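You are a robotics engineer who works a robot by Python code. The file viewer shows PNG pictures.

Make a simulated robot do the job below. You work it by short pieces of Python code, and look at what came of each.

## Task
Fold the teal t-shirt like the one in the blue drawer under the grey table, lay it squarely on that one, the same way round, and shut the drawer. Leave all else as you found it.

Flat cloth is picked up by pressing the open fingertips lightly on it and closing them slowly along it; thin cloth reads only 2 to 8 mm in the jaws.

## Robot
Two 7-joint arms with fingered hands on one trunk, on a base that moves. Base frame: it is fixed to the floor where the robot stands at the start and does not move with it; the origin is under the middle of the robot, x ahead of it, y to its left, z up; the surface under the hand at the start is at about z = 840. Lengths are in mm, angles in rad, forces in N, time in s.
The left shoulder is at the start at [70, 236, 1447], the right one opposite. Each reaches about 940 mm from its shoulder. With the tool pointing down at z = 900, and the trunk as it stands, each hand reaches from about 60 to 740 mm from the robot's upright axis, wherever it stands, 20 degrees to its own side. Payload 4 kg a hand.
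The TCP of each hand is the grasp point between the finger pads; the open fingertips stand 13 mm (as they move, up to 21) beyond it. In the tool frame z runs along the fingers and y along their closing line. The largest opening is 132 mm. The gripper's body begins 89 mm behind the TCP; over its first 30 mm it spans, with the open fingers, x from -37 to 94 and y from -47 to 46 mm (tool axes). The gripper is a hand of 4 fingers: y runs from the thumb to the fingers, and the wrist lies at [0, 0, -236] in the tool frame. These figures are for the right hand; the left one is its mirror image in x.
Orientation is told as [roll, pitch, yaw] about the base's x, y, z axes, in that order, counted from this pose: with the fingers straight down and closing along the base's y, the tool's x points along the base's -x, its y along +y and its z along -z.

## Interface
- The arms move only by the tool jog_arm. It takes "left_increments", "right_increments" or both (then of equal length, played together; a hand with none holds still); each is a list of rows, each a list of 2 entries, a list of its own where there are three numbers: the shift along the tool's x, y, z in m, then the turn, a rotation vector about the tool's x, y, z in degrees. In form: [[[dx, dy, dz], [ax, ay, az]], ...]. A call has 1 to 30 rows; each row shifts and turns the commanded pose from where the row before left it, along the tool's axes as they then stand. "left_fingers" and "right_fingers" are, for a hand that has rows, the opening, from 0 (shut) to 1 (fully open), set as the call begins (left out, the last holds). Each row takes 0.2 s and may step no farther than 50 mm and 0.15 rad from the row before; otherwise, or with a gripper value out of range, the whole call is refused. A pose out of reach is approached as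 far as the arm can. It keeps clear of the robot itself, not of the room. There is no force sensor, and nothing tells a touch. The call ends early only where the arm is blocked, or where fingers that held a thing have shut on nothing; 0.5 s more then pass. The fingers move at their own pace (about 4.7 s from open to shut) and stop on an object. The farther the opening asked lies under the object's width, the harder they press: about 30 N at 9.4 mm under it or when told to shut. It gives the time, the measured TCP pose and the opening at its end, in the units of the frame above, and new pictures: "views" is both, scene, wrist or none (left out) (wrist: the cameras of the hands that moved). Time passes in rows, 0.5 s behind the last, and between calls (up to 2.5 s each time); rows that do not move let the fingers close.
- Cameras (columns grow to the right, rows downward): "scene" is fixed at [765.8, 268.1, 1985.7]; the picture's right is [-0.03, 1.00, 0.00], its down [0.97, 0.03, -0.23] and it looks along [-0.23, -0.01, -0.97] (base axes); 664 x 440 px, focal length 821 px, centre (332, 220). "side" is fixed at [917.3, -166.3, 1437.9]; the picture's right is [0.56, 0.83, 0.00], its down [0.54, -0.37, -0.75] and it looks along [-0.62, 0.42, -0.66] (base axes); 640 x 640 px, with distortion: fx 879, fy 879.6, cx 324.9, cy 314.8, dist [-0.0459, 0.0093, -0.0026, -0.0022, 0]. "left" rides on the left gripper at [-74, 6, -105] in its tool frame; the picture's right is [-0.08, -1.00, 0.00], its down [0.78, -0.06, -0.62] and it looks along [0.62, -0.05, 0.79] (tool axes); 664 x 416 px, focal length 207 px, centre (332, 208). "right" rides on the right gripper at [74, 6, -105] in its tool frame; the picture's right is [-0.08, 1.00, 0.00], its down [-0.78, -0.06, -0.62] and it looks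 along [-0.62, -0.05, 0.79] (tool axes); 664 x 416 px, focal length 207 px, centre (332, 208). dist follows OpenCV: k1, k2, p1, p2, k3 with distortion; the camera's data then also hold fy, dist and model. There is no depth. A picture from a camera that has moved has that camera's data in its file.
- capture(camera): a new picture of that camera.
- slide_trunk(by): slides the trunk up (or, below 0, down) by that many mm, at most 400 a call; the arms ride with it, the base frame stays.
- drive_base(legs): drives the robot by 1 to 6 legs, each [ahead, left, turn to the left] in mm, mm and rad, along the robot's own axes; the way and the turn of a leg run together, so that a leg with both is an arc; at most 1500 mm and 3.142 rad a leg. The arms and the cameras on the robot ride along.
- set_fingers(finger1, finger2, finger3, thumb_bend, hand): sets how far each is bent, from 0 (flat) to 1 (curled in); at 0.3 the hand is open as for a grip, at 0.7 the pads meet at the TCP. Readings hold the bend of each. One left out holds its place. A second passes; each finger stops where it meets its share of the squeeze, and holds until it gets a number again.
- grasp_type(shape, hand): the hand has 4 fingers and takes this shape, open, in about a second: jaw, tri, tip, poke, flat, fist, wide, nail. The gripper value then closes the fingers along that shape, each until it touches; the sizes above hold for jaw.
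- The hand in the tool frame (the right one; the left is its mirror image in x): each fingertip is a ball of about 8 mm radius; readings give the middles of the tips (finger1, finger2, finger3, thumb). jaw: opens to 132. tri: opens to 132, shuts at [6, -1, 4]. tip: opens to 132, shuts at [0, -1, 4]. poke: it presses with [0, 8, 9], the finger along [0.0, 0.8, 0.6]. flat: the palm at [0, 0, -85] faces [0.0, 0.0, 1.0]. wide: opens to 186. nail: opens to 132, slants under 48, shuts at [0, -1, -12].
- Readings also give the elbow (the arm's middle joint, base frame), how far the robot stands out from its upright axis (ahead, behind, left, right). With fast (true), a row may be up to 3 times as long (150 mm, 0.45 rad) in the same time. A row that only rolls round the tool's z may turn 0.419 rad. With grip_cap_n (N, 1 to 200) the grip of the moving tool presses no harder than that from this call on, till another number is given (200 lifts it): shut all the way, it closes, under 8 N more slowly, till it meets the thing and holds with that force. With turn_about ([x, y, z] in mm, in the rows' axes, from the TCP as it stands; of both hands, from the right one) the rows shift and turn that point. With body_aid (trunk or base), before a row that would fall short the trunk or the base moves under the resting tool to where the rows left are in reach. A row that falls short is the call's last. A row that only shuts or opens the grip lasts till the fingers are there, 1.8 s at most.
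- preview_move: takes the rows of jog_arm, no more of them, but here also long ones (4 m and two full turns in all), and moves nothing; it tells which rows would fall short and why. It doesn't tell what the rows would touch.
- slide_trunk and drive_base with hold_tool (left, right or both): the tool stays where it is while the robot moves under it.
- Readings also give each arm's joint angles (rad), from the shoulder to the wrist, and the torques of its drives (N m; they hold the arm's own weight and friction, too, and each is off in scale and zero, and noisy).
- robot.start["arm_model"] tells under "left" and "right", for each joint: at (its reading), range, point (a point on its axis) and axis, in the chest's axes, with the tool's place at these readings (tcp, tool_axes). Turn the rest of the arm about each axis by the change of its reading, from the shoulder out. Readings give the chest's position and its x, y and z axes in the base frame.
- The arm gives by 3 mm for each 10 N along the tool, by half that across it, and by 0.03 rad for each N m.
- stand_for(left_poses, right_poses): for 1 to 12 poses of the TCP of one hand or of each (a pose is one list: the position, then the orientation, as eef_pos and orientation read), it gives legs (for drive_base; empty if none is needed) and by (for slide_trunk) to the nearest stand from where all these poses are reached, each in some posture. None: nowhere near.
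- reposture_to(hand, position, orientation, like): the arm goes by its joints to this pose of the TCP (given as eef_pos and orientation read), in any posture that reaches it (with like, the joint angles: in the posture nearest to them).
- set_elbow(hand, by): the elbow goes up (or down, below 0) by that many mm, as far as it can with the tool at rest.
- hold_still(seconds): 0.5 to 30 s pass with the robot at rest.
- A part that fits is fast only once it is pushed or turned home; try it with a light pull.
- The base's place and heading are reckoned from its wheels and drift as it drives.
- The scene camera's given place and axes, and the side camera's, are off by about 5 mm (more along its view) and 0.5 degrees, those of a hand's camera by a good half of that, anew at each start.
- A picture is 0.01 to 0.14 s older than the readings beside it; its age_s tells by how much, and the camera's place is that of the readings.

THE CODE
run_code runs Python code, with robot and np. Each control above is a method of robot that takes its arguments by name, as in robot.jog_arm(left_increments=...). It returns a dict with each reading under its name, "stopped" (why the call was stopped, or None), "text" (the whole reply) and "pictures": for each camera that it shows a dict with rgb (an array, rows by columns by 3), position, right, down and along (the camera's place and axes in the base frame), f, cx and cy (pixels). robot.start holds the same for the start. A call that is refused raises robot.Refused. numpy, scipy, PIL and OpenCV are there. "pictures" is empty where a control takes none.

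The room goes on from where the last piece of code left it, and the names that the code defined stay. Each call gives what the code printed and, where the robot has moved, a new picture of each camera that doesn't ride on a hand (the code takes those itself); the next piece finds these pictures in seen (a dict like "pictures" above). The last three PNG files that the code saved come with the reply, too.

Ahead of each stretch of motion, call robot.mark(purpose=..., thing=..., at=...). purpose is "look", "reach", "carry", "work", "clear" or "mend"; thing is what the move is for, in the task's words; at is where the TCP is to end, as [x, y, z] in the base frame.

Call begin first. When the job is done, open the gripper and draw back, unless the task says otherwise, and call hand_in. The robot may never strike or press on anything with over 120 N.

Request:
begin()

```text
The code runs in /workdir/runs/start0.
time: 0.0
left_eef_pos: [418.7, 377.4, 1055.7]
left_orientation: [0.007, 0.0, 0.002]
left_grip_width: 132.0
left_shape: jaw
left_bend: [0.3, 0.3, 0.3, 0.3]
left_fingertips: [[-22.3, 74.6, 5.5], [-0.4, 73.6, 5.7], [22.8, 74.4, 4.7], [-0.1, -75.7, 4.1]]
left_joint angles: [-0.887, 2.192, 0.346, 2.082, -0.848, 0.042, -2.229]
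left_joint torques: [14.27, 7.34, 5.76, -1.27, -0.04, -0.11, 0.11]
left_elbow: [252.0, 512.0, 1557.0]
right_eef_pos: [479.1, -70.2, 992.6]
right_orientation: [-0.005, 0.005, 0.006]
right_grip_width: 132.0
right_shape: jaw
right_bend: [0.3, 0.3, 0.3, 0.3]
right_fingertips: [[23.2, 74.4, 4.8], [0.4, 73.9, 4.7], [-23.3, 73.9, 4.5], [0.2, -75.4, 3.7]]
right_joint angles: [0.171, -0.108, -0.326, 1.794, -0.12, -1.997, -1.126]
right_joint torques: [9.94, -4.39, -0.43, 9.85, -0.06, 0.02, -0.06]
right_elbow: [158.0, -188.1, 1112.0]
trunk travel left (down, up): [-926.0, 14.0]
robot x, y, heading: [3.6, 0.7, 0.002]
stands out: [530.0, 290.0, 600.0, 300.0]
chest position: [4.2, 2.5, 1446.2]
chest axes: [[1.0, 0.0, -0.0028], [0.0, 1.0, -0.0015], [0.0028, 0.0015, 1.0]]
at 0 s; pictures: scene, side
```

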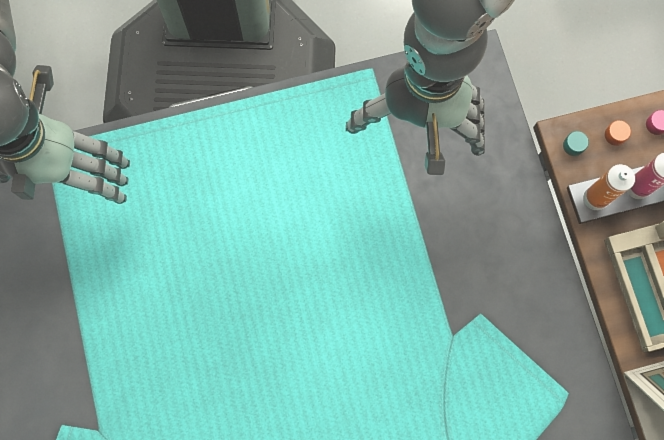

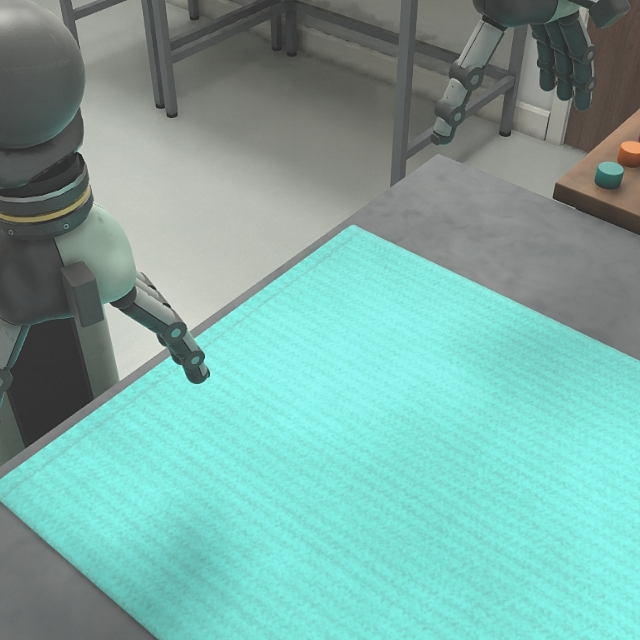

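```python
import numpy as np, json
from PIL import Image
print(robot.start.keys())
print(robot.start["arm_model"])
print(robot.start["text"])
for c in ["left","right"]:
    r=robot.capture(camera=c)
    p=r["pictures"][c]
    print(c,{k:v for k,v in p.items() if k!='rgb'})
    Image.fromarray(p["rgb"]).resize((1328,832),Image.LANCZOS).save(f"{c}.png")
for c,p in robot.start["pictures"].items():
    print(c,{k:v for k,v in p.items() if k!='rgb'})
print([m for m in dir(robot) if not m.startswith('_')])
```

```text
dict_keys(['stopped', 'text', 'time', 'left_eef_pos', 'left_orientation', 'left_grip_width', 'left_shape', 'left_bend', 'left_fingertips', 'left_joint angles', 'left_joint torques', 'left_elbow', 'right_eef_pos', 'right_orientation', 'right_grip_width', 'right_shape', 'right_bend', 'right_fingertips', 'right_joint angles', 'right_joint torques', 'right_elbow', 'trunk travel left (down, up)', 'robot x, y, heading', 'stands out', 'chest position', 'chest axes', 'pictures', 'arm_model'])
{'left': {'at': [-0.88715, 2.19231, 0.34575, 2.082, -0.84823, 0.04276, -2.22861], 'range': [[-1.15192, 2.96706], [-0.40143, 2.56563], [-2.56563, 2.56563], [0.03491, 2.51327], [-1.46608, 1.46608], [-2.00713, 2.00713], [-3.00197, 3.00197]], 'point': [[65.9, 160.1, 0.7], [65.9, 233.3, 0.8], [112.8, 318.0, 39.4], [247.8, 509.4, 112.1], [408.6, 369.2, -72.2], [411.6, 372.0, -150.6], [411.9, 372.5, -205.6]], 'axis': [[0.0, -1.0, -0.0015], [0.6339, 0.0012, -0.7734], [-0.4504, -0.8124, -0.3703], [-0.3768, 0.549, -0.7461], [-0.7888, -0.6124, -0.0523], [-0.6134, 0.7898, 0.0045], [-0.0048, -0.0094, 0.9999]], 'slides': [False, False, False, False, False, False, False], 'tcp': [412.7, 374.2, -386.9], 'tool_axes': [[-1.0, -0.0026, -0.0048], [-0.0026, 1.0, 0.0094], [0.0048, 0.0094, -0.9999]]}, 'right':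 {'at': [0.17087, -0.10891, -0.32585, 1.79472, -0.12078, -1.99701, -1.12521], 'range': [[-1.15192, 2.96706], [-0.40143, 2.56563], [-2.56563, 2.56563], [0.03491, 2.51327], [-1.46608, 1.46608], [-2.00713, 2.00713], [-3.00197, 3.00197]], 'point': [[65.9, -164.4, 0.2], [65.9, -237.7, 0.1], [83.8, -226.2, -101.9], [154.7, -189.4, -333.7], [409.0, -103.9, -247.2], [473.3, -72.7, -214.7], [473.3, -72.8, -269.7]], 'axis': [[0.0, -1.0, -0.0015], [-0.985, 0.0003, -0.1728], [0.1718, 0.1101, -0.979], [0.3331, -0.9417, -0.0475], [0.3734, 0.178, -0.9104], [0.435, -0.9004, 0.0024], [0.0012, -0.002, -1.0]], 'slides': [False, False, False, False, False, False, False], 'tcp': [473.6, -73.2, -451.0], 'tool_axes': [[-1.0, -0.0044, -0.0012], [-0.0044, 1.0, -0.002], [0.0012, -0.002, -1.0]]}}
time: 0.0
left_eef_pos: [418.7, 377.4, 1055.7]
left_orientation: [0.007, 0.0, 0.002]
left_grip_width: 132.0
left_shape: jaw
left_bend: [0.3, 0.3, 0.3, 0.3]
left_fingertips: [[-22.3, 74.6, 5.5], [-0.4, 73.6, 5.7], [22.8, 74.4, 4.7], [-0.1, -75.7, 4.1]]
left_joint angles: [-0.887, 2.192, 0.346, 2.082, -0.848, 0.042, -2.229]
left_joint torques: [14.27, 7.34, 5.76, -1.27, -0.04, -0.11, 0.11]
left_elbow: [252.0, 512.0, 1557.0]
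right_eef_pos: [479.1, -70.2, 992.6]
right_orientation: [-0.005, 0.005, 0.006]
right_grip_width: 132.0
right_shape: jaw
right_bend: [0.3, 0.3, 0.3, 0.3]
right_fingertips: [[23.2, 74.4, 4.8], [0.4, 73.9, 4.7], [-23.3, 73.9, 4.5], [0.2, -75.4, 3.7]]
right_joint angles: [0.171, -0.108, -0.326, 1.794, -0.12, -1.997, -1.126]
right_joint torques: [9.94, -4.39, -0.43, 9.85, -0.06, 0.02, -0.06]
right_elbow: [158.0, -188.1, 1112.0]
trunk travel left (down, up): [-926.0, 14.0]
robot x, y, heading: [3.6, 0.7, 0.002]
stands out: [530.0, 290.0, 600.0, 300.0]
chest position: [4.2, 2.5, 1446.2]
chest axes: [[1.0, 0.0, -0.0028], [0.0, 1.0, -0.0015], [0.0028, 0.0015, 1.0]]
left {'position': array([ 492.9,  382.2, 1160.8]), 'right': array([ 0.0803, -0.9968, -0.0064]), 'down': array([-0.784 , -0.0671,  0.6172]), 'along': array([-0.6157, -0.0445, -0.7868]), 'f': 206.6, 'cx': 332.0, 'cy': 208.0, 'age_s': 0.078}
right {'position': array([ 406.4,  -62.9, 1098.3]), 'right': array([ 0.0729,  0.9973, -0.0057]), 'down': array([ 0.7883, -0.0542,  0.6129]), 'along': array([ 0.611 , -0.0492, -0.7901]), 'f': 206.6, 'cx': 332.0, 'cy': 208.0, 'age_s': 0.095}
scene {'position': array([ 765.8,  268.1, 1985.7]), 'right': array([-0.0339,  0.9994,  0.    ]), 'down': array([ 0.9723,  0.033 , -0.2315]), 'along': array([-0.2313, -0.0079, -0.9728]), 'f': 821.1, 'cx': 332.0, 'cy': 220.0, 'age_s': 0.077}
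right {'position': array([ 406.4,  -62.9, 1098.3]), 'right': array([ 0.0729,  0.9973, -0.0057]), 'down': array([ 0.7883, -0.0542,  0.6129]), 'along': array([ 0.611 , -0.0492, -0.7901]), 'f': 206.6, 'cx': 332.0, 'cy': 208.0, 'age_s': 0.095}
left {'position': array([ 492.9,  382.2, 1160.8]), 'right': array([ 0.0803, -0.9968, -0.0064]), 'down': array([-0.784 , -0.0671,  0.6172]), 'along': array([-0.6157, -0.0445, -0.7868]), 'f': 206.6, 'cx': 332.0, 'cy': 208.0, 'age_s': 0.078}
side {'position': array([ 917.3, -166.3, 1437.9]), 'right': array([0.563 , 0.8265, 0.    ]), 'down': array([ 0.5443, -0.3708, -0.7525]), 'along': array([-0.6219,  0.4236, -0.6586]), 'f': 879.0, 'cx': 324.9, 'cy': 314.8, 'fy': 879.6, 'dist': array([-0.0459,  0.0093, -0.0026, -0.0022,  0.    ]), 'model': 'radial', 'age_s': 0.091}
['Refused', 'start']
at 0 s; pictures: left.png, right.png
```

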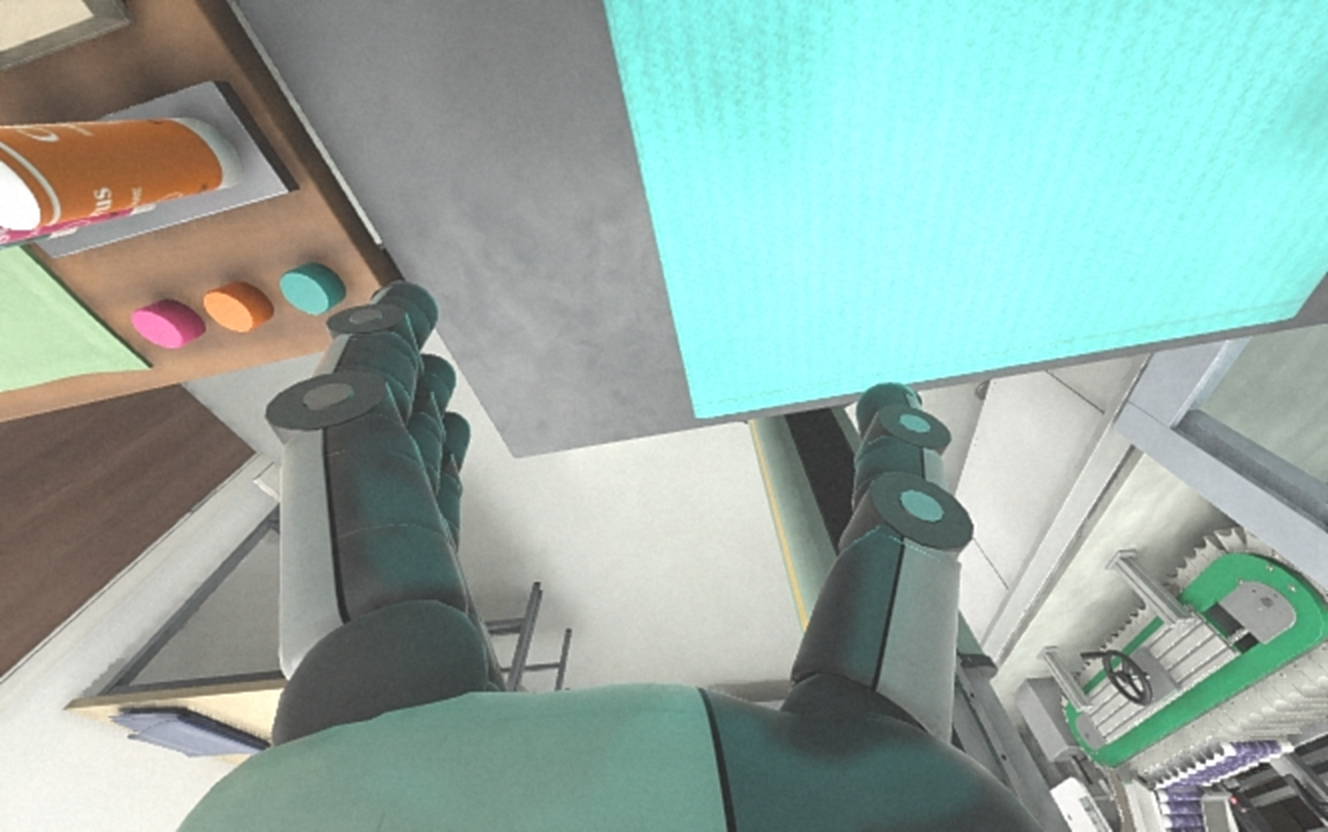

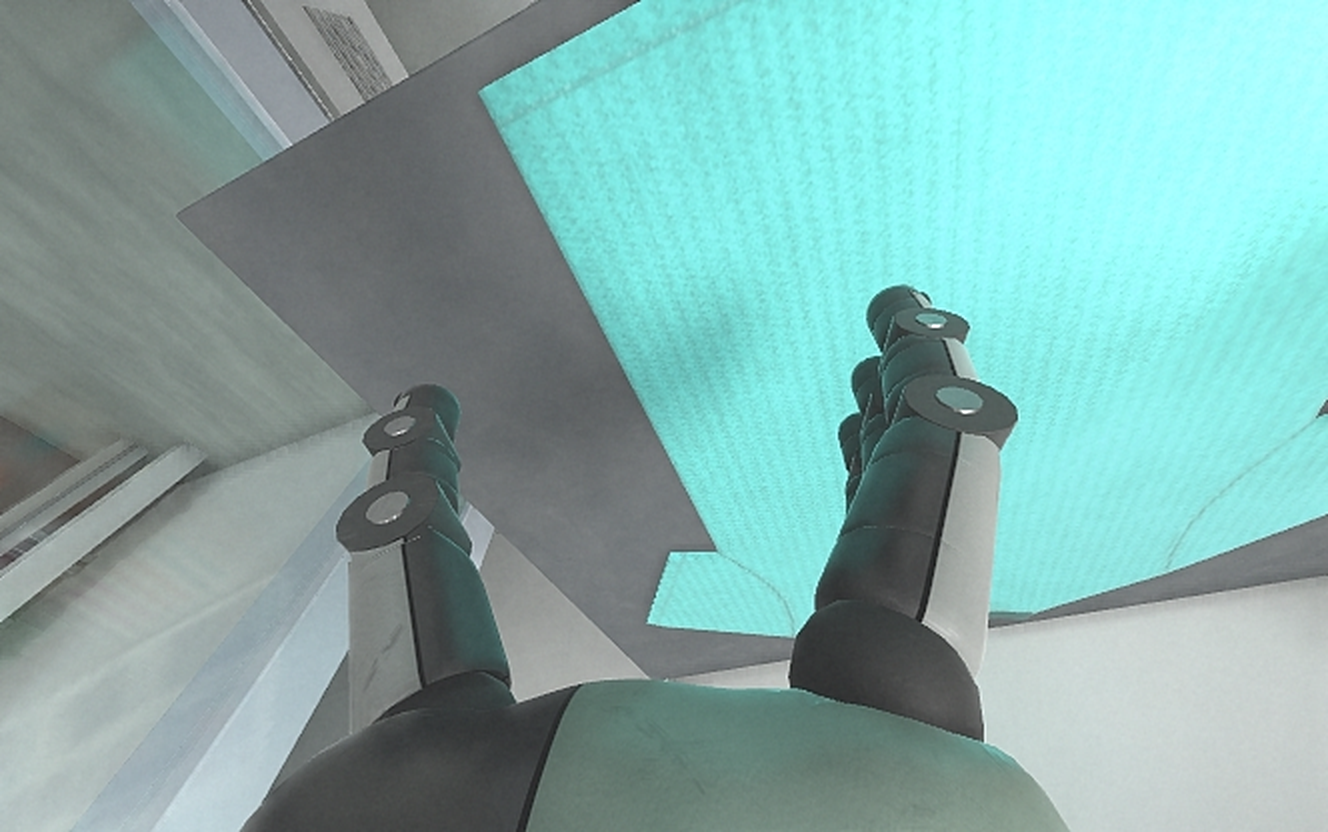

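```python
import cv2
from scipy.spatial.transform import Rotation as Rot
from PIL import ImageDraw
def proj(p,P):
    P=np.asarray(P,float); d=P-p['position']
    x=d@p['right']; y=d@p['down']; z=d@p['along']
    xn=x/z; yn=y/z
    if 'dist' in p and p.get('dist') is not None:
        k1,k2,p1,p2,k3=p['dist']; r2=xn*xn+yn*yn
        rad=1+k1*r2+k2*r2**2+k3*r2**3
        xd=xn*rad+2*p1*xn*yn+p2*(r2+2*xn*xn); yd=yn*rad+p1*(r2+2*yn*yn)+2*p2*xn*yn
        xn,yn=xd,yd
    return np.stack([p['cx']+p['f']*xn,p['cy']+p.get('fy',p['f'])*yn],-1),z
def ray(p,u,v):
    xn=(u-p['cx'])/p['f']; yn=(v-p['cy'])/p.get('fy',p['f'])
    if 'dist' in p and p.get('dist') is not None:
        q=cv2.undistortPoints(np.array([[[xn,yn]]],float),np.eye(3),np.array(p['dist'],float))[0,0]; xn,yn=q
    d=p['along']+xn*p['right']+yn*p['down']
    return d/np.linalg.norm(d)
def back(p,u,v,z=840):
    d=ray(p,u,v); return p['position']+d*(z-p['position'][2])/d[2]
def tri(obs):
    A=np.zeros((3,3));b=np.zeros(3)
    for p,u,v in obs:
        d=ray(p,u,v);M=np.eye(3)-np.outer(d,d);A+=M;b+=M@p['position']
    X=np.linalg.solve(A,b)
    return X,[float(np.linalg.norm(np.cross(X-p['position'],ray(p,u,v)))) for p,u,v in obs]
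def ortho(p,xr,yr,z=840,s=1.0,grid=100):
    # picture: up = +x, left = +y
    xs=np.arange(xr[1],xr[0],-s); ys=np.arange(yr[1],yr[0],-s)
    X,Y=np.meshgrid(xs,ys,indexing='ij')
    uv,zz=proj(p,np.stack([X,Y,np.full_like(X,z)],-1))
    uv[zz<=0]=-100
    im=cv2.remap(p['rgb'],uv[...,0].astype(np.float32),uv[...,1].astype(np.float32),cv2.INTER_CUBIC)
    I=Image.fromarray(im);D=ImageDraw.Draw(I)
    if grid:
        for x in range(int(np.ceil(xr[0]/grid))*grid,xr[1],grid):
            r=(xr[1]-x)/s; D.line([(0,r),(I.width,r)],fill=(255,0,0),width=1); D.text((2,r+1),str(x),fill=(255,255,0))
        for y in range(int(np.ceil(yr[0]/grid))*grid,yr[1],grid):
            c=(yr[1]-y)/s; D.line([(c,0),(c,I.height)],fill=(255,0,0),width=1); D.text((c+1,2),str(y),fill=(255,255,0))
    return I
P0=dict(robot.start['pictures'])
ims=[ortho(P0[c],(0,1400),(-600,1000),s=2) for c in ['scene','side','left','right']]
W=Image.new('RGB',(1600,1400))
for i,I in enumerate(ims): W.paste(I,((i%2)*800,(i//2)*700))
W.save('o.png')
Image.fromarray(P0['scene']['rgb']).resize((1328,880),Image.LANCZOS).save('scene.png')
```

```text
at 0 s; pictures: o.png, scene.png
```

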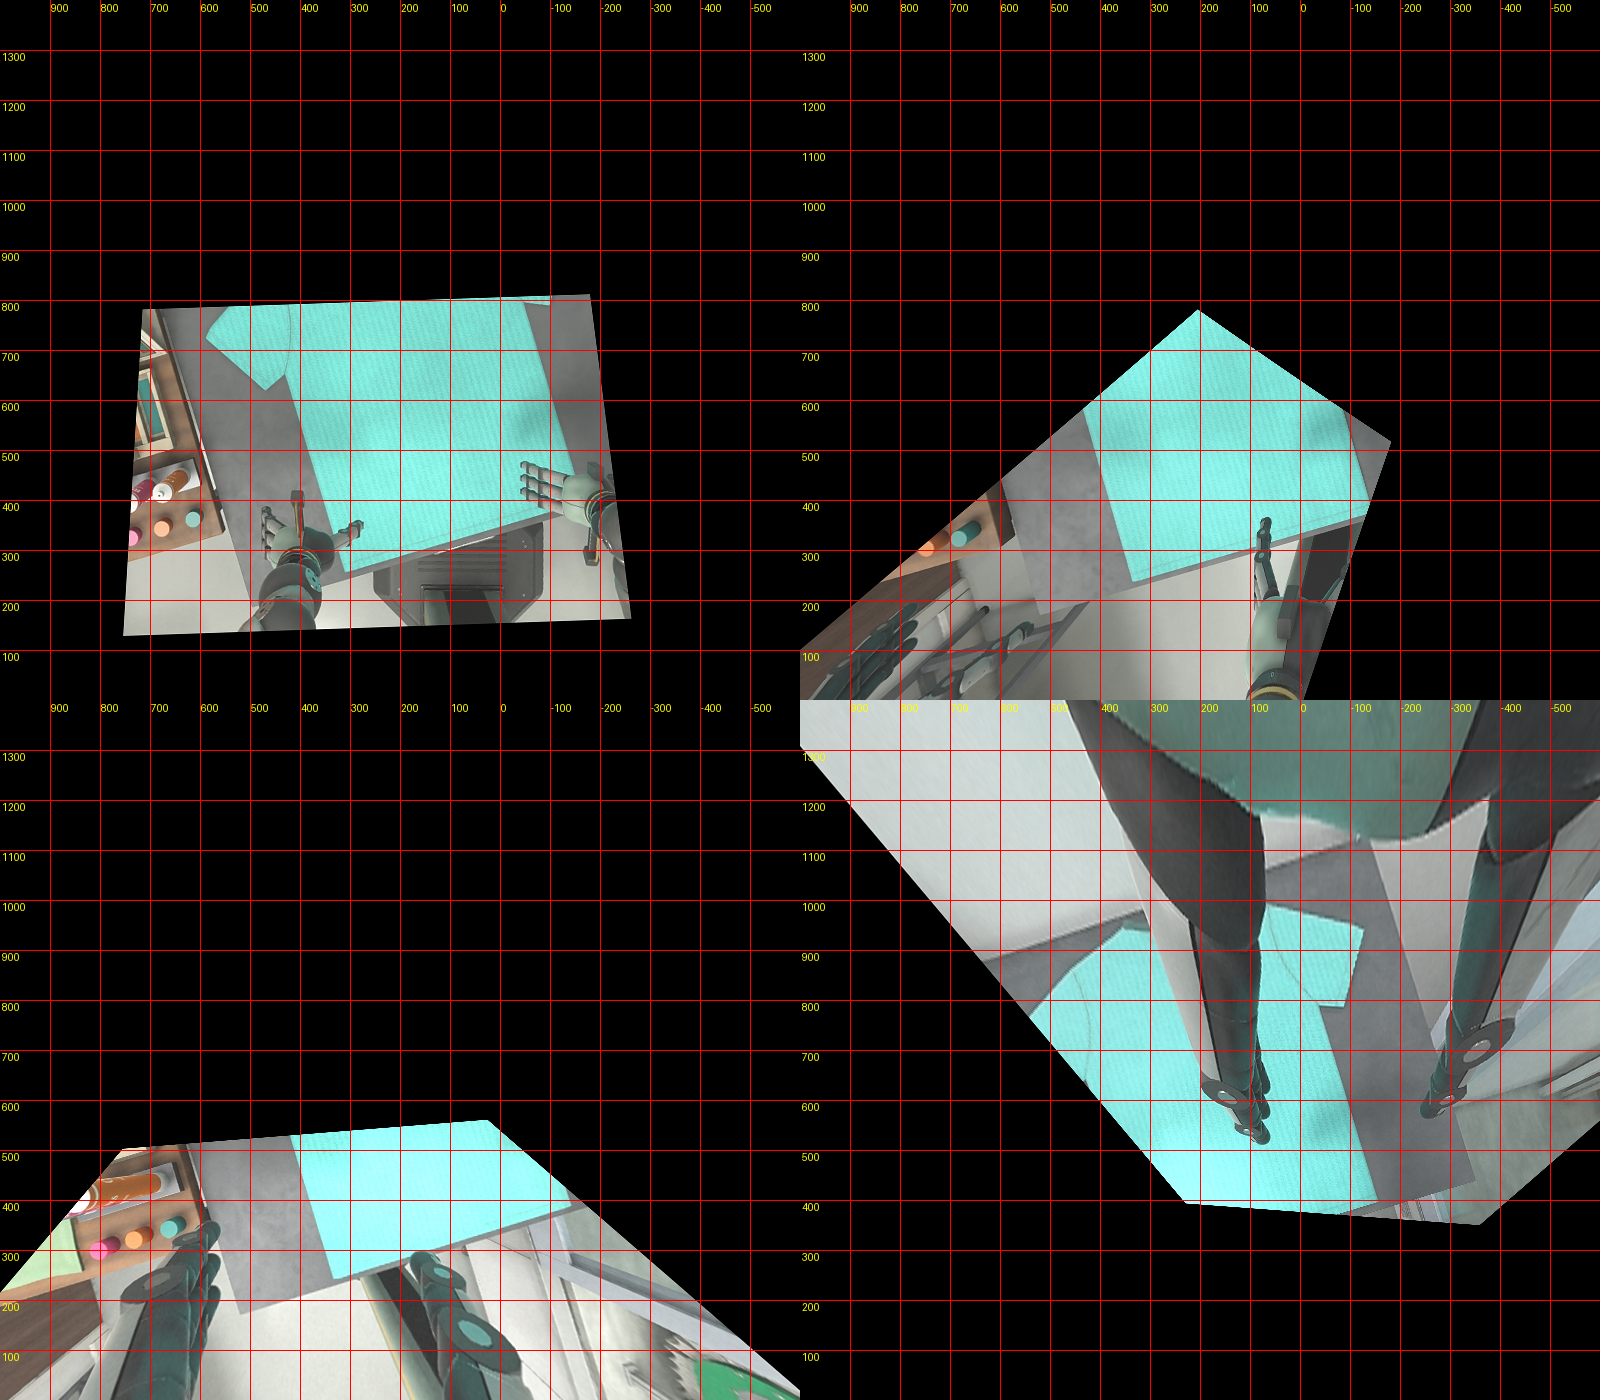

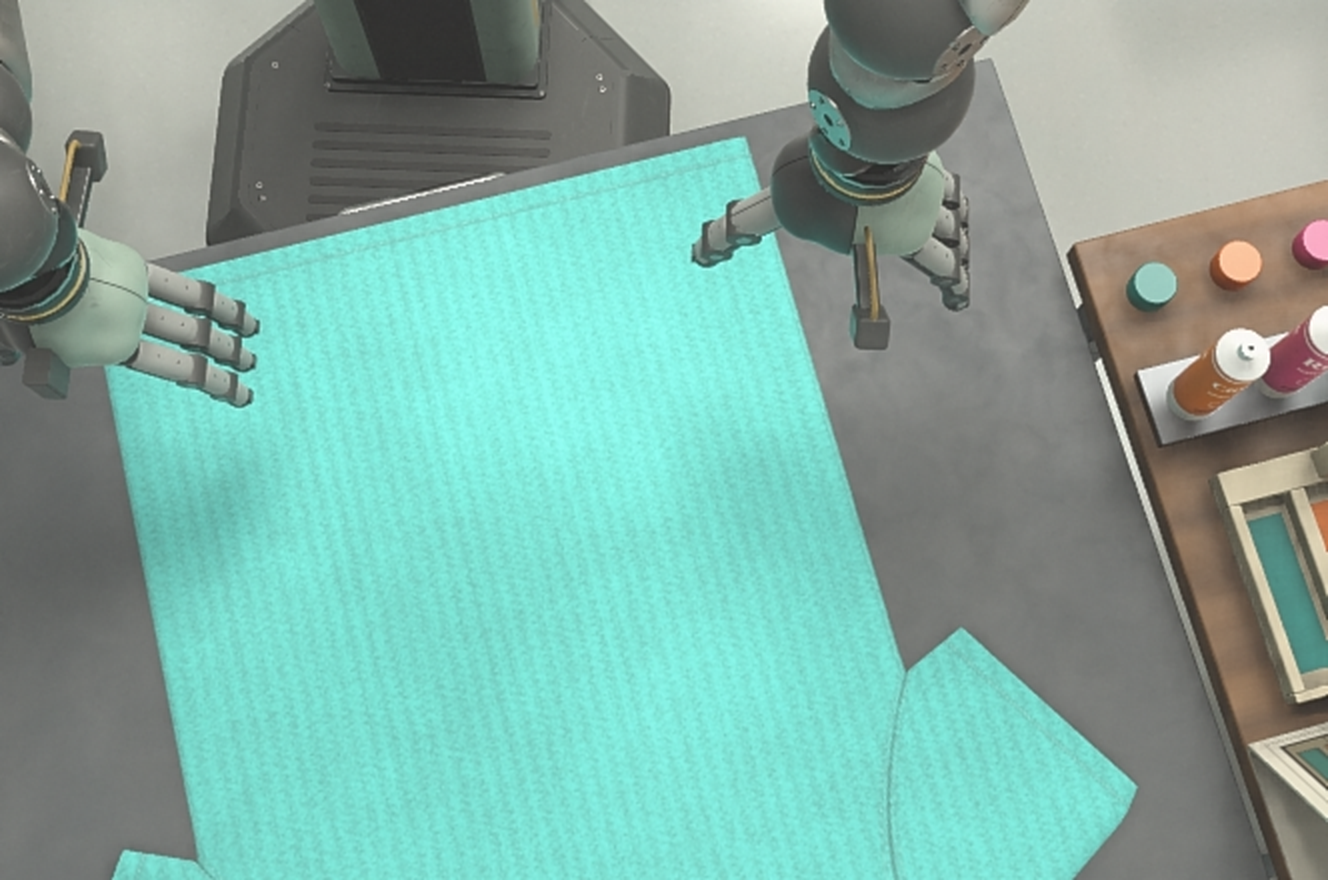

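```python
def crop(p,box,k,name,grid=None):
    I=Image.fromarray(p['rgb']).crop(box); I=I.resize((I.width*k,I.height*k),Image.BICUBIC)
    D=ImageDraw.Draw(I)
    if grid:
        for u in range(int(np.ceil(box[0]/grid))*grid,box[2],grid):
            D.line([((u-box[0]+.5)*k,0),((u-box[0]+.5)*k,6)],fill=(255,0,0)); D.text(((u-box[0]+.5)*k+2,6),str(u),fill=(255,0,0))
        for v in range(int(np.ceil(box[1]/grid))*grid,box[3],grid):
            D.line([(0,(v-box[1]+.5)*k),(6,(v-box[1]+.5)*k)],fill=(255,0,0)); D.text((8,(v-box[1]+.5)*k-4),str(v),fill=(255,0,0))
    if name: I.save(name)
    return I
S,D_,L,R_=P0['scene'],P0['side'],P0['left'],P0['right']
print('hem L',tri([(S,372.5,68.5),(D_,354,224),(L,348,209)]))
print('hem L',tri([(D_,354,224),(L,348,209)]))
print('table NL',tri([(S,494.5,29.5),(D_,439,154),(L,257,228.5)]))
print('hem R',tri([(R_,239.5,46),(L,649,158),(D_,-3,497)]))
print('armpit R',tri([(R_,358,275.5),(S,99,430)]))
print('sleeve R low',tri([(R_,334.5,275.5),(S,61,425)]))
print('armpit L',tri([(R_,659,208),(S,452,336)]))
crop(S,(100,20,340,140),6,'a.png',20)
crop(R_,(280,240,664,360),4,'b.png',20)
crop(L,(300,140,664,380),4,'c.png',20)
```

```text
hem L (array([258.43539696, 323.09591912, 854.99165374]), [13.195582791236616, 1.87831808687404, 12.34783140462152])
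hem L (array([245.22709662, 332.8499139 , 845.03147454]), [0.6233792606418712, 0.6233792606417805])
table NL (array([200.09990217, 498.30694316, 864.32418265]), [7.742674002208729, 3.2516162020683548, 10.355452089321334])
hem R (array([ 394.65401027, -145.2879515 ,  844.71536415]), [8.67306122577257, 5.299731739905755, 4.92577899784335])
armpit R (array([794.60526606, -41.54520178, 839.13152961]), [4.799046727787412, 4.799046727787441])
sleeve R low (array([790.10050433, -92.32276438, 840.21643186]), [5.601883224321472, 5.601883224321431])
armpit L (array([648.16991935, 434.01842781, 836.48529699]), [5.265092533076836, 5.265092533077179])
at 0 s; pictures: a.png, b.png, c.png
```

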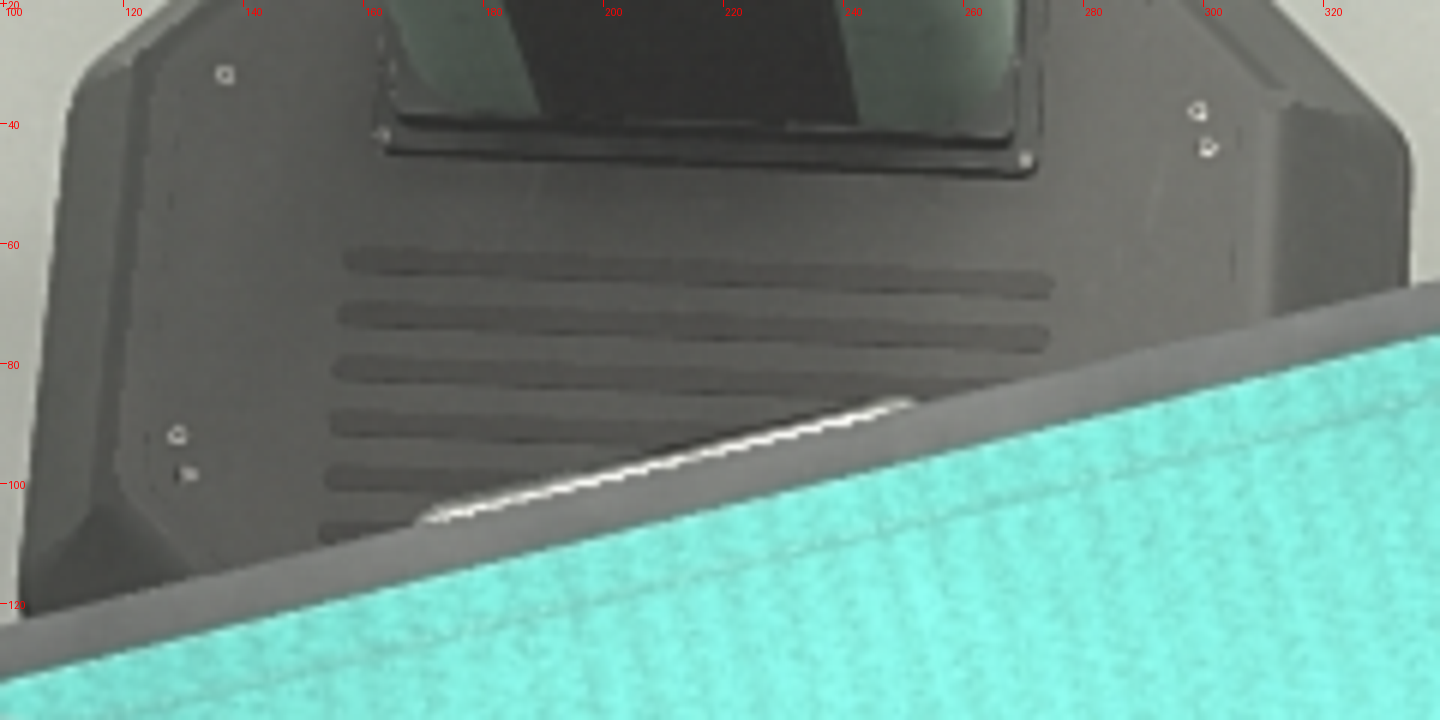

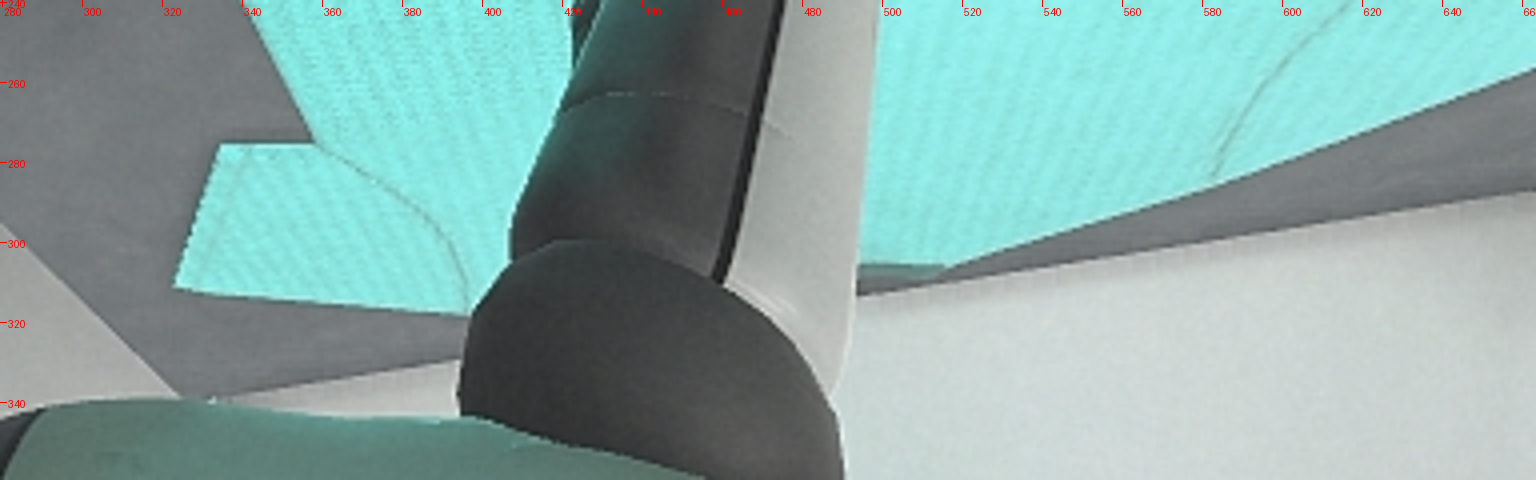

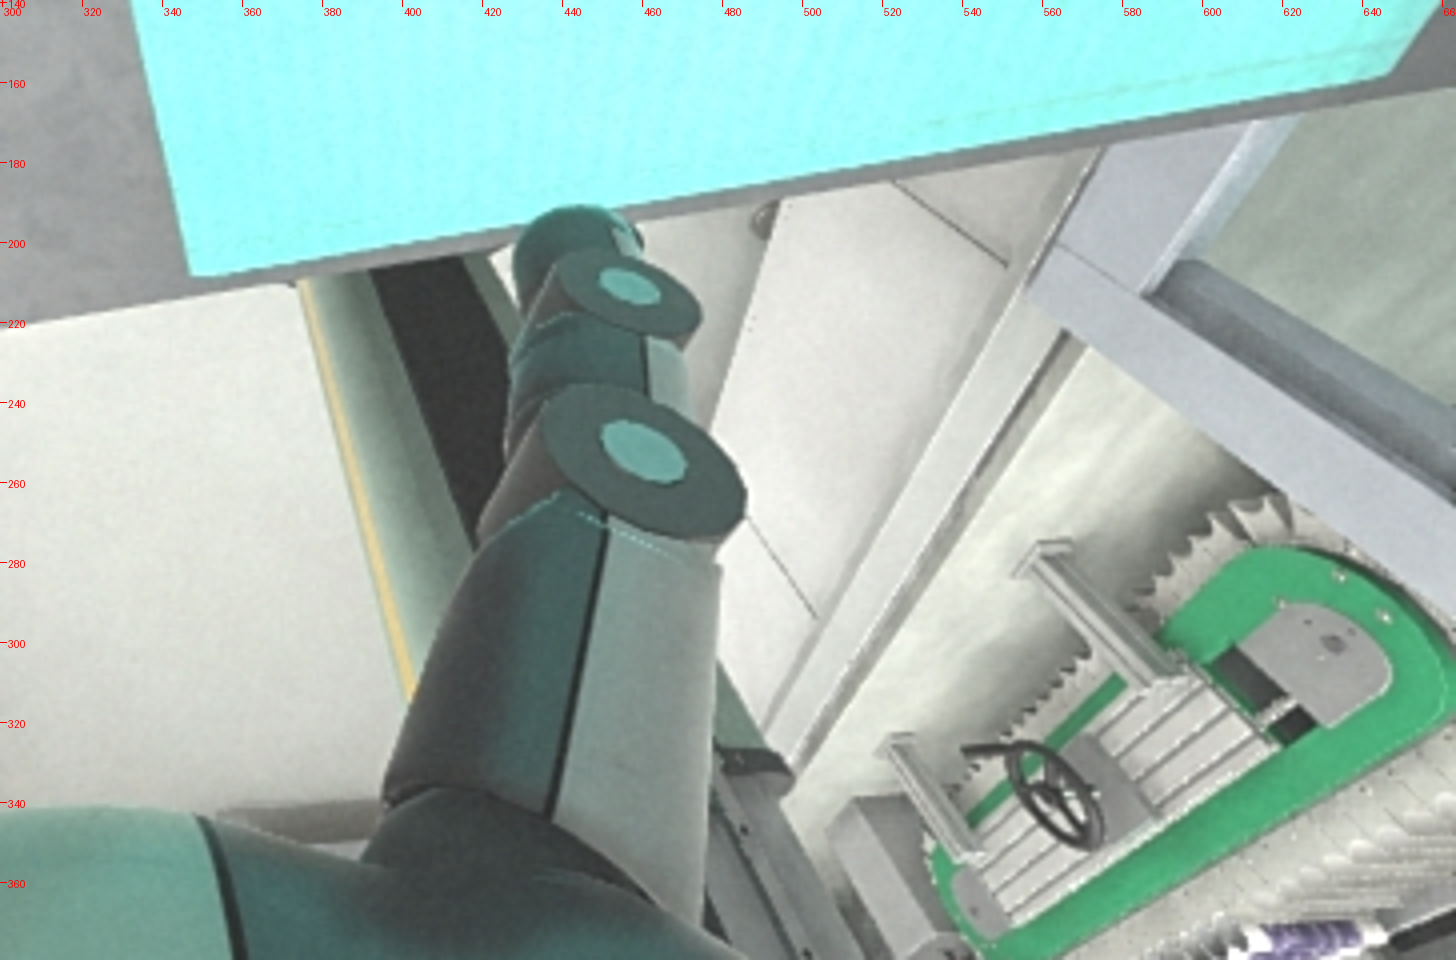

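```python
ims=[ortho(P0[c],(-2000,1500),(-2000,2000),z=0,s=5,grid=500) for c in ['scene','side','left','right']]
W=Image.new('RGB',(1600,1400))
for i,I in enumerate(ims): W.paste(I,((i%2)*800,(i//2)*700))
W.save('o.png')
for z in (800,750,700,650): print(z,back(S,170,105,z),back(S,251,86,z))
for z in (200,250,300): print(z,back(S,163,45,z),back(S,271,49,z))
```

```text
800 [310.89046201   3.6943181  800.        ] [275.51283468 126.23193526 800.        ]
750 [291.70729856  -7.45545342 750.        ] [254.8378256  120.24947491 750.        ]
700 [272.52413511 -18.60522494 700.        ] [234.16281652 114.26701456 700.        ]
650 [253.34097167 -29.75499647 650.        ] [213.48780744 108.28455421 650.        ]
200 [ -68.68571022 -158.53554566  200.        ] [-67.13156756  96.17449746 200.        ]
250 [ -45.3199234  -146.58965482  250.        ] [-43.80929709 100.98845004 250.        ]
300 [ -21.95413659 -134.64376397  300.        ] [-20.48702662 105.80240262 300.        ]
at 0 s; pictures: o.png
```

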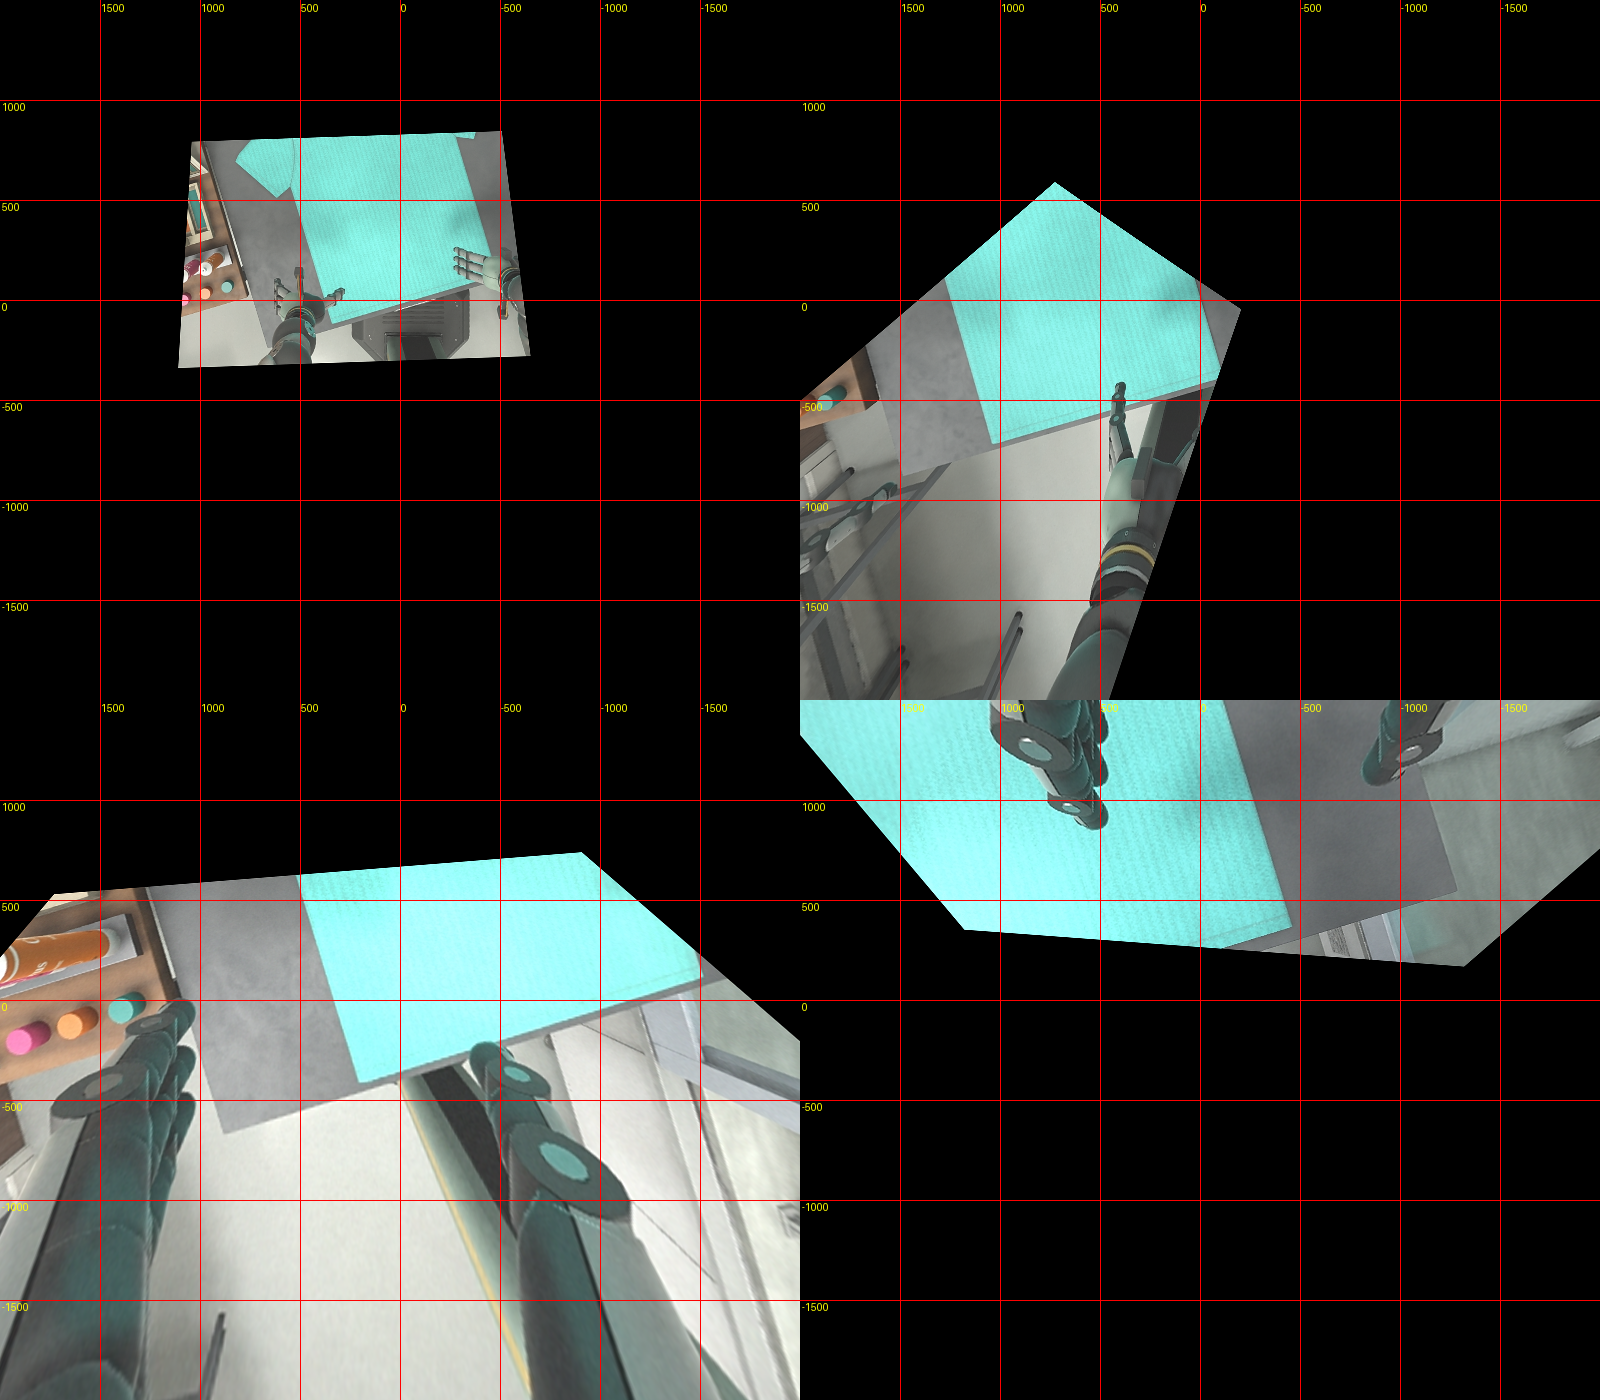

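```python
TH=0.294; O=np.array([306.,87.,0.])
def setT(o,th):
    global O,TH,RT
    O=np.array([o[0],o[1],0.]);TH=th;RT=Rot.from_euler('z',th).as_matrix()
setT(O,TH)
def T2B(p): return O+np.asarray(p,float)@RT.T
def B2T(p): return (np.asarray(p,float)-O)@RT
last=dict(robot.start)
def upd(r):
    global last
    for k,v in r.items():
        if k!='pictures': last[k]=v
    return r
def leg_to(xy,th):
    x,y,h=last['robot x, y, heading']
    d=Rot.from_euler('z',-h).as_matrix()[:2,:2]@(np.array(xy[:2])-[x,y]); w=th-h
    if abs(w)<1e-4: return [float(d[0]),float(d[1]),float(w)]
    V=np.array([[np.sin(w)/w,-(1-np.cos(w))/w],[(1-np.cos(w))/w,np.sin(w)/w]])
    a=np.linalg.solve(V,d); return [float(a[0]),float(a[1]),float(w)]
def cap(c,name=None,k=2):
    r=robot.capture(camera=c); p=r['pictures'][c]
    if name: Image.fromarray(p['rgb']).resize((p['rgb'].shape[1]*k,p['rgb'].shape[0]*k),Image.LANCZOS).save(name)
    return p
tgt=T2B([-680,0,0]); lg=leg_to(tgt,TH); print(tgt,lg)
robot.mark(purpose="reach",thing="blue drawer",at=[float(v) for v in T2B([-200,-70,993])])
r=upd(robot.drive_base(legs=[lg])); print(r['text'])
L1=cap('left','left.png');R1=cap('right','right.png')
```

```text
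[-344.82283453 -110.05237388    0.        ] [-362.2309603701511, -58.37024225282001, 0.292]
time: 2.9
left_eef_pos: [-53.3, 372.4, 1056.0]
left_orientation: [0.005, 0.002, 0.29]
left_grip_width: 132.0
left_shape: jaw
left_bend: [0.3, 0.3, 0.3, 0.3]
left_fingertips: [[-22.3, 74.6, 5.5], [-0.4, 73.6, 5.7], [22.8, 74.4, 4.7], [-0.1, -75.7, 4.1]]
left_joint angles: [-0.888, 2.192, 0.346, 2.079, -0.848, 0.045, -2.231]
left_joint torques: [13.8, 7.77, 6.09, -1.43, 0.04, -0.02, 0.06]
left_elbow: [-250.0, 454.0, 1556.9]
right_eef_pos: [131.0, -40.0, 992.9]
right_orientation: [-0.007, 0.005, 0.292]
right_grip_width: 132.0
right_shape: jaw
right_bend: [0.3, 0.3, 0.3, 0.3]
right_fingertips: [[23.2, 74.4, 4.8], [0.4, 73.9, 4.7], [-23.3, 73.9, 4.5], [0.2, -75.4, 3.7]]
right_joint angles: [0.173, -0.108, -0.326, 1.792, -0.12, -1.998, -1.124]
right_joint torques: [10.61, -4.61, 0.0, 9.77, -0.07, 0.11, -0.04]
right_elbow: [-143.0, -242.9, 1113.0]
trunk travel left (down, up): [-926.0, 14.0]
robot x, y, heading: [-344.1, -109.6, 0.281]
stands out: [530.0, 290.0, 600.0, 300.0]
chest position: [-345.4, -105.1, 1446.2]
chest axes: [[0.9592, 0.2826, -0.0019], [-0.2826, 0.9592, -0.0015], [0.0014, 0.0019, 1.0]]
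at 3 s; pictures: scene, side, left.png, right.png
```

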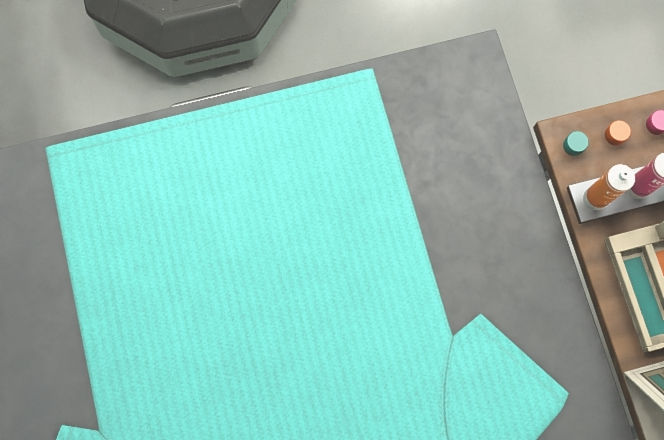

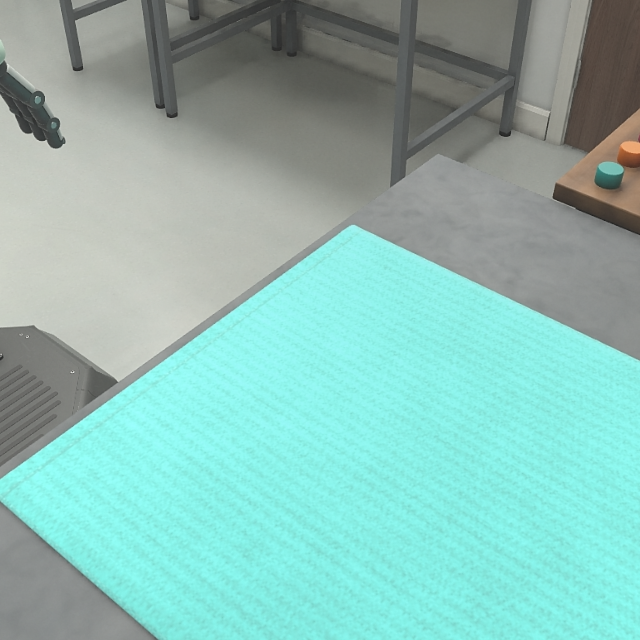

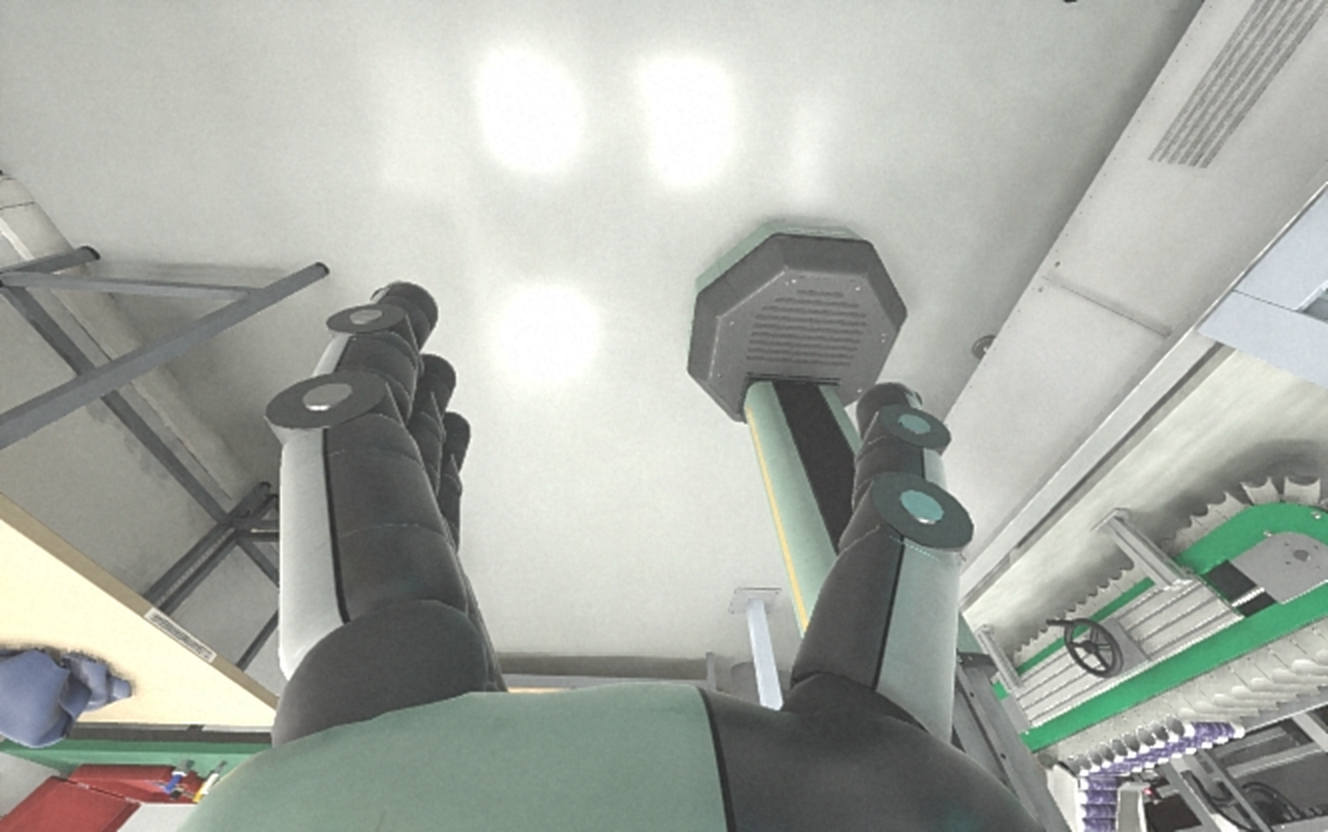

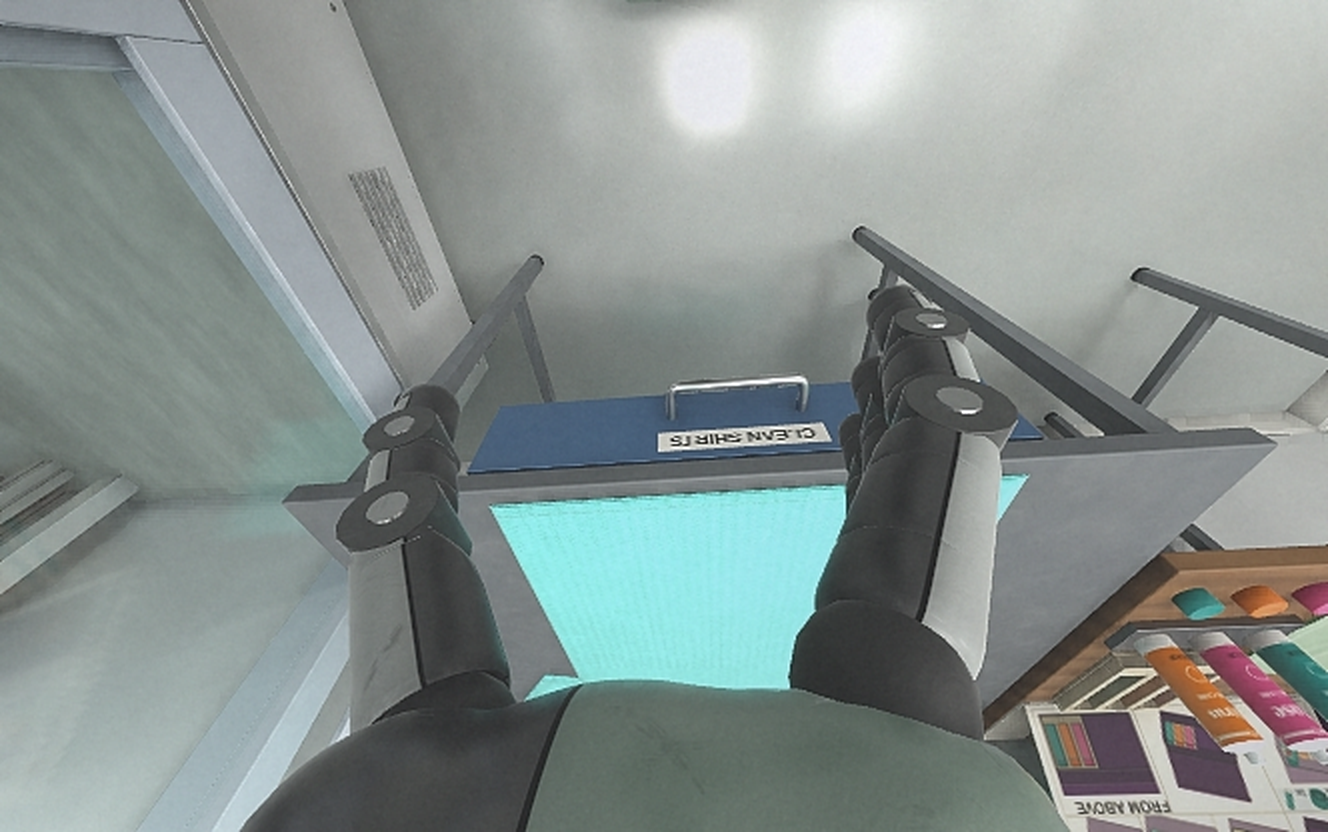

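```python
S1=seen['scene'];D1=seen['side']
crop(R1,(220,170,440,270),7,'a.png',10)
W=Image.new('RGB',(1500,900))
W.paste(crop(R1,(130,225,190,275),8,None,10),(0,0))
W.paste(crop(R1,(590,200,650,250),8,None,10),(500,0))
W.paste(crop(R1,(480,205,540,255),8,None,10),(1000,0))
W.paste(crop(S1,(20,125,80,175),8,None,10),(0,450))
W.paste(crop(S1,(345,45,405,95),8,None,10),(500,450))
W.paste(crop(S1,(465,10,525,60),8,None,10),(1000,450))
W.save('b.png')
W=Image.new('RGB',(1500,900))
W.paste(crop(S1,(160,70,270,120),8,None,10),(0,0))
W.paste(crop(S1,(50,400,110,440),8,None,10),(1000,0))
W.paste(crop(S0:=P0['scene'],(90,140,150,210),6,None,10),(0,450))
W.paste(crop(S0,(335,100,395,150),8,None,10),(500,450))
W.paste(crop(S0,(445,95,505,165),6,None,10),(1000,450))
W.save('c.png')
```

```text
at 3 s; pictures: a.png, b.png, c.png
```

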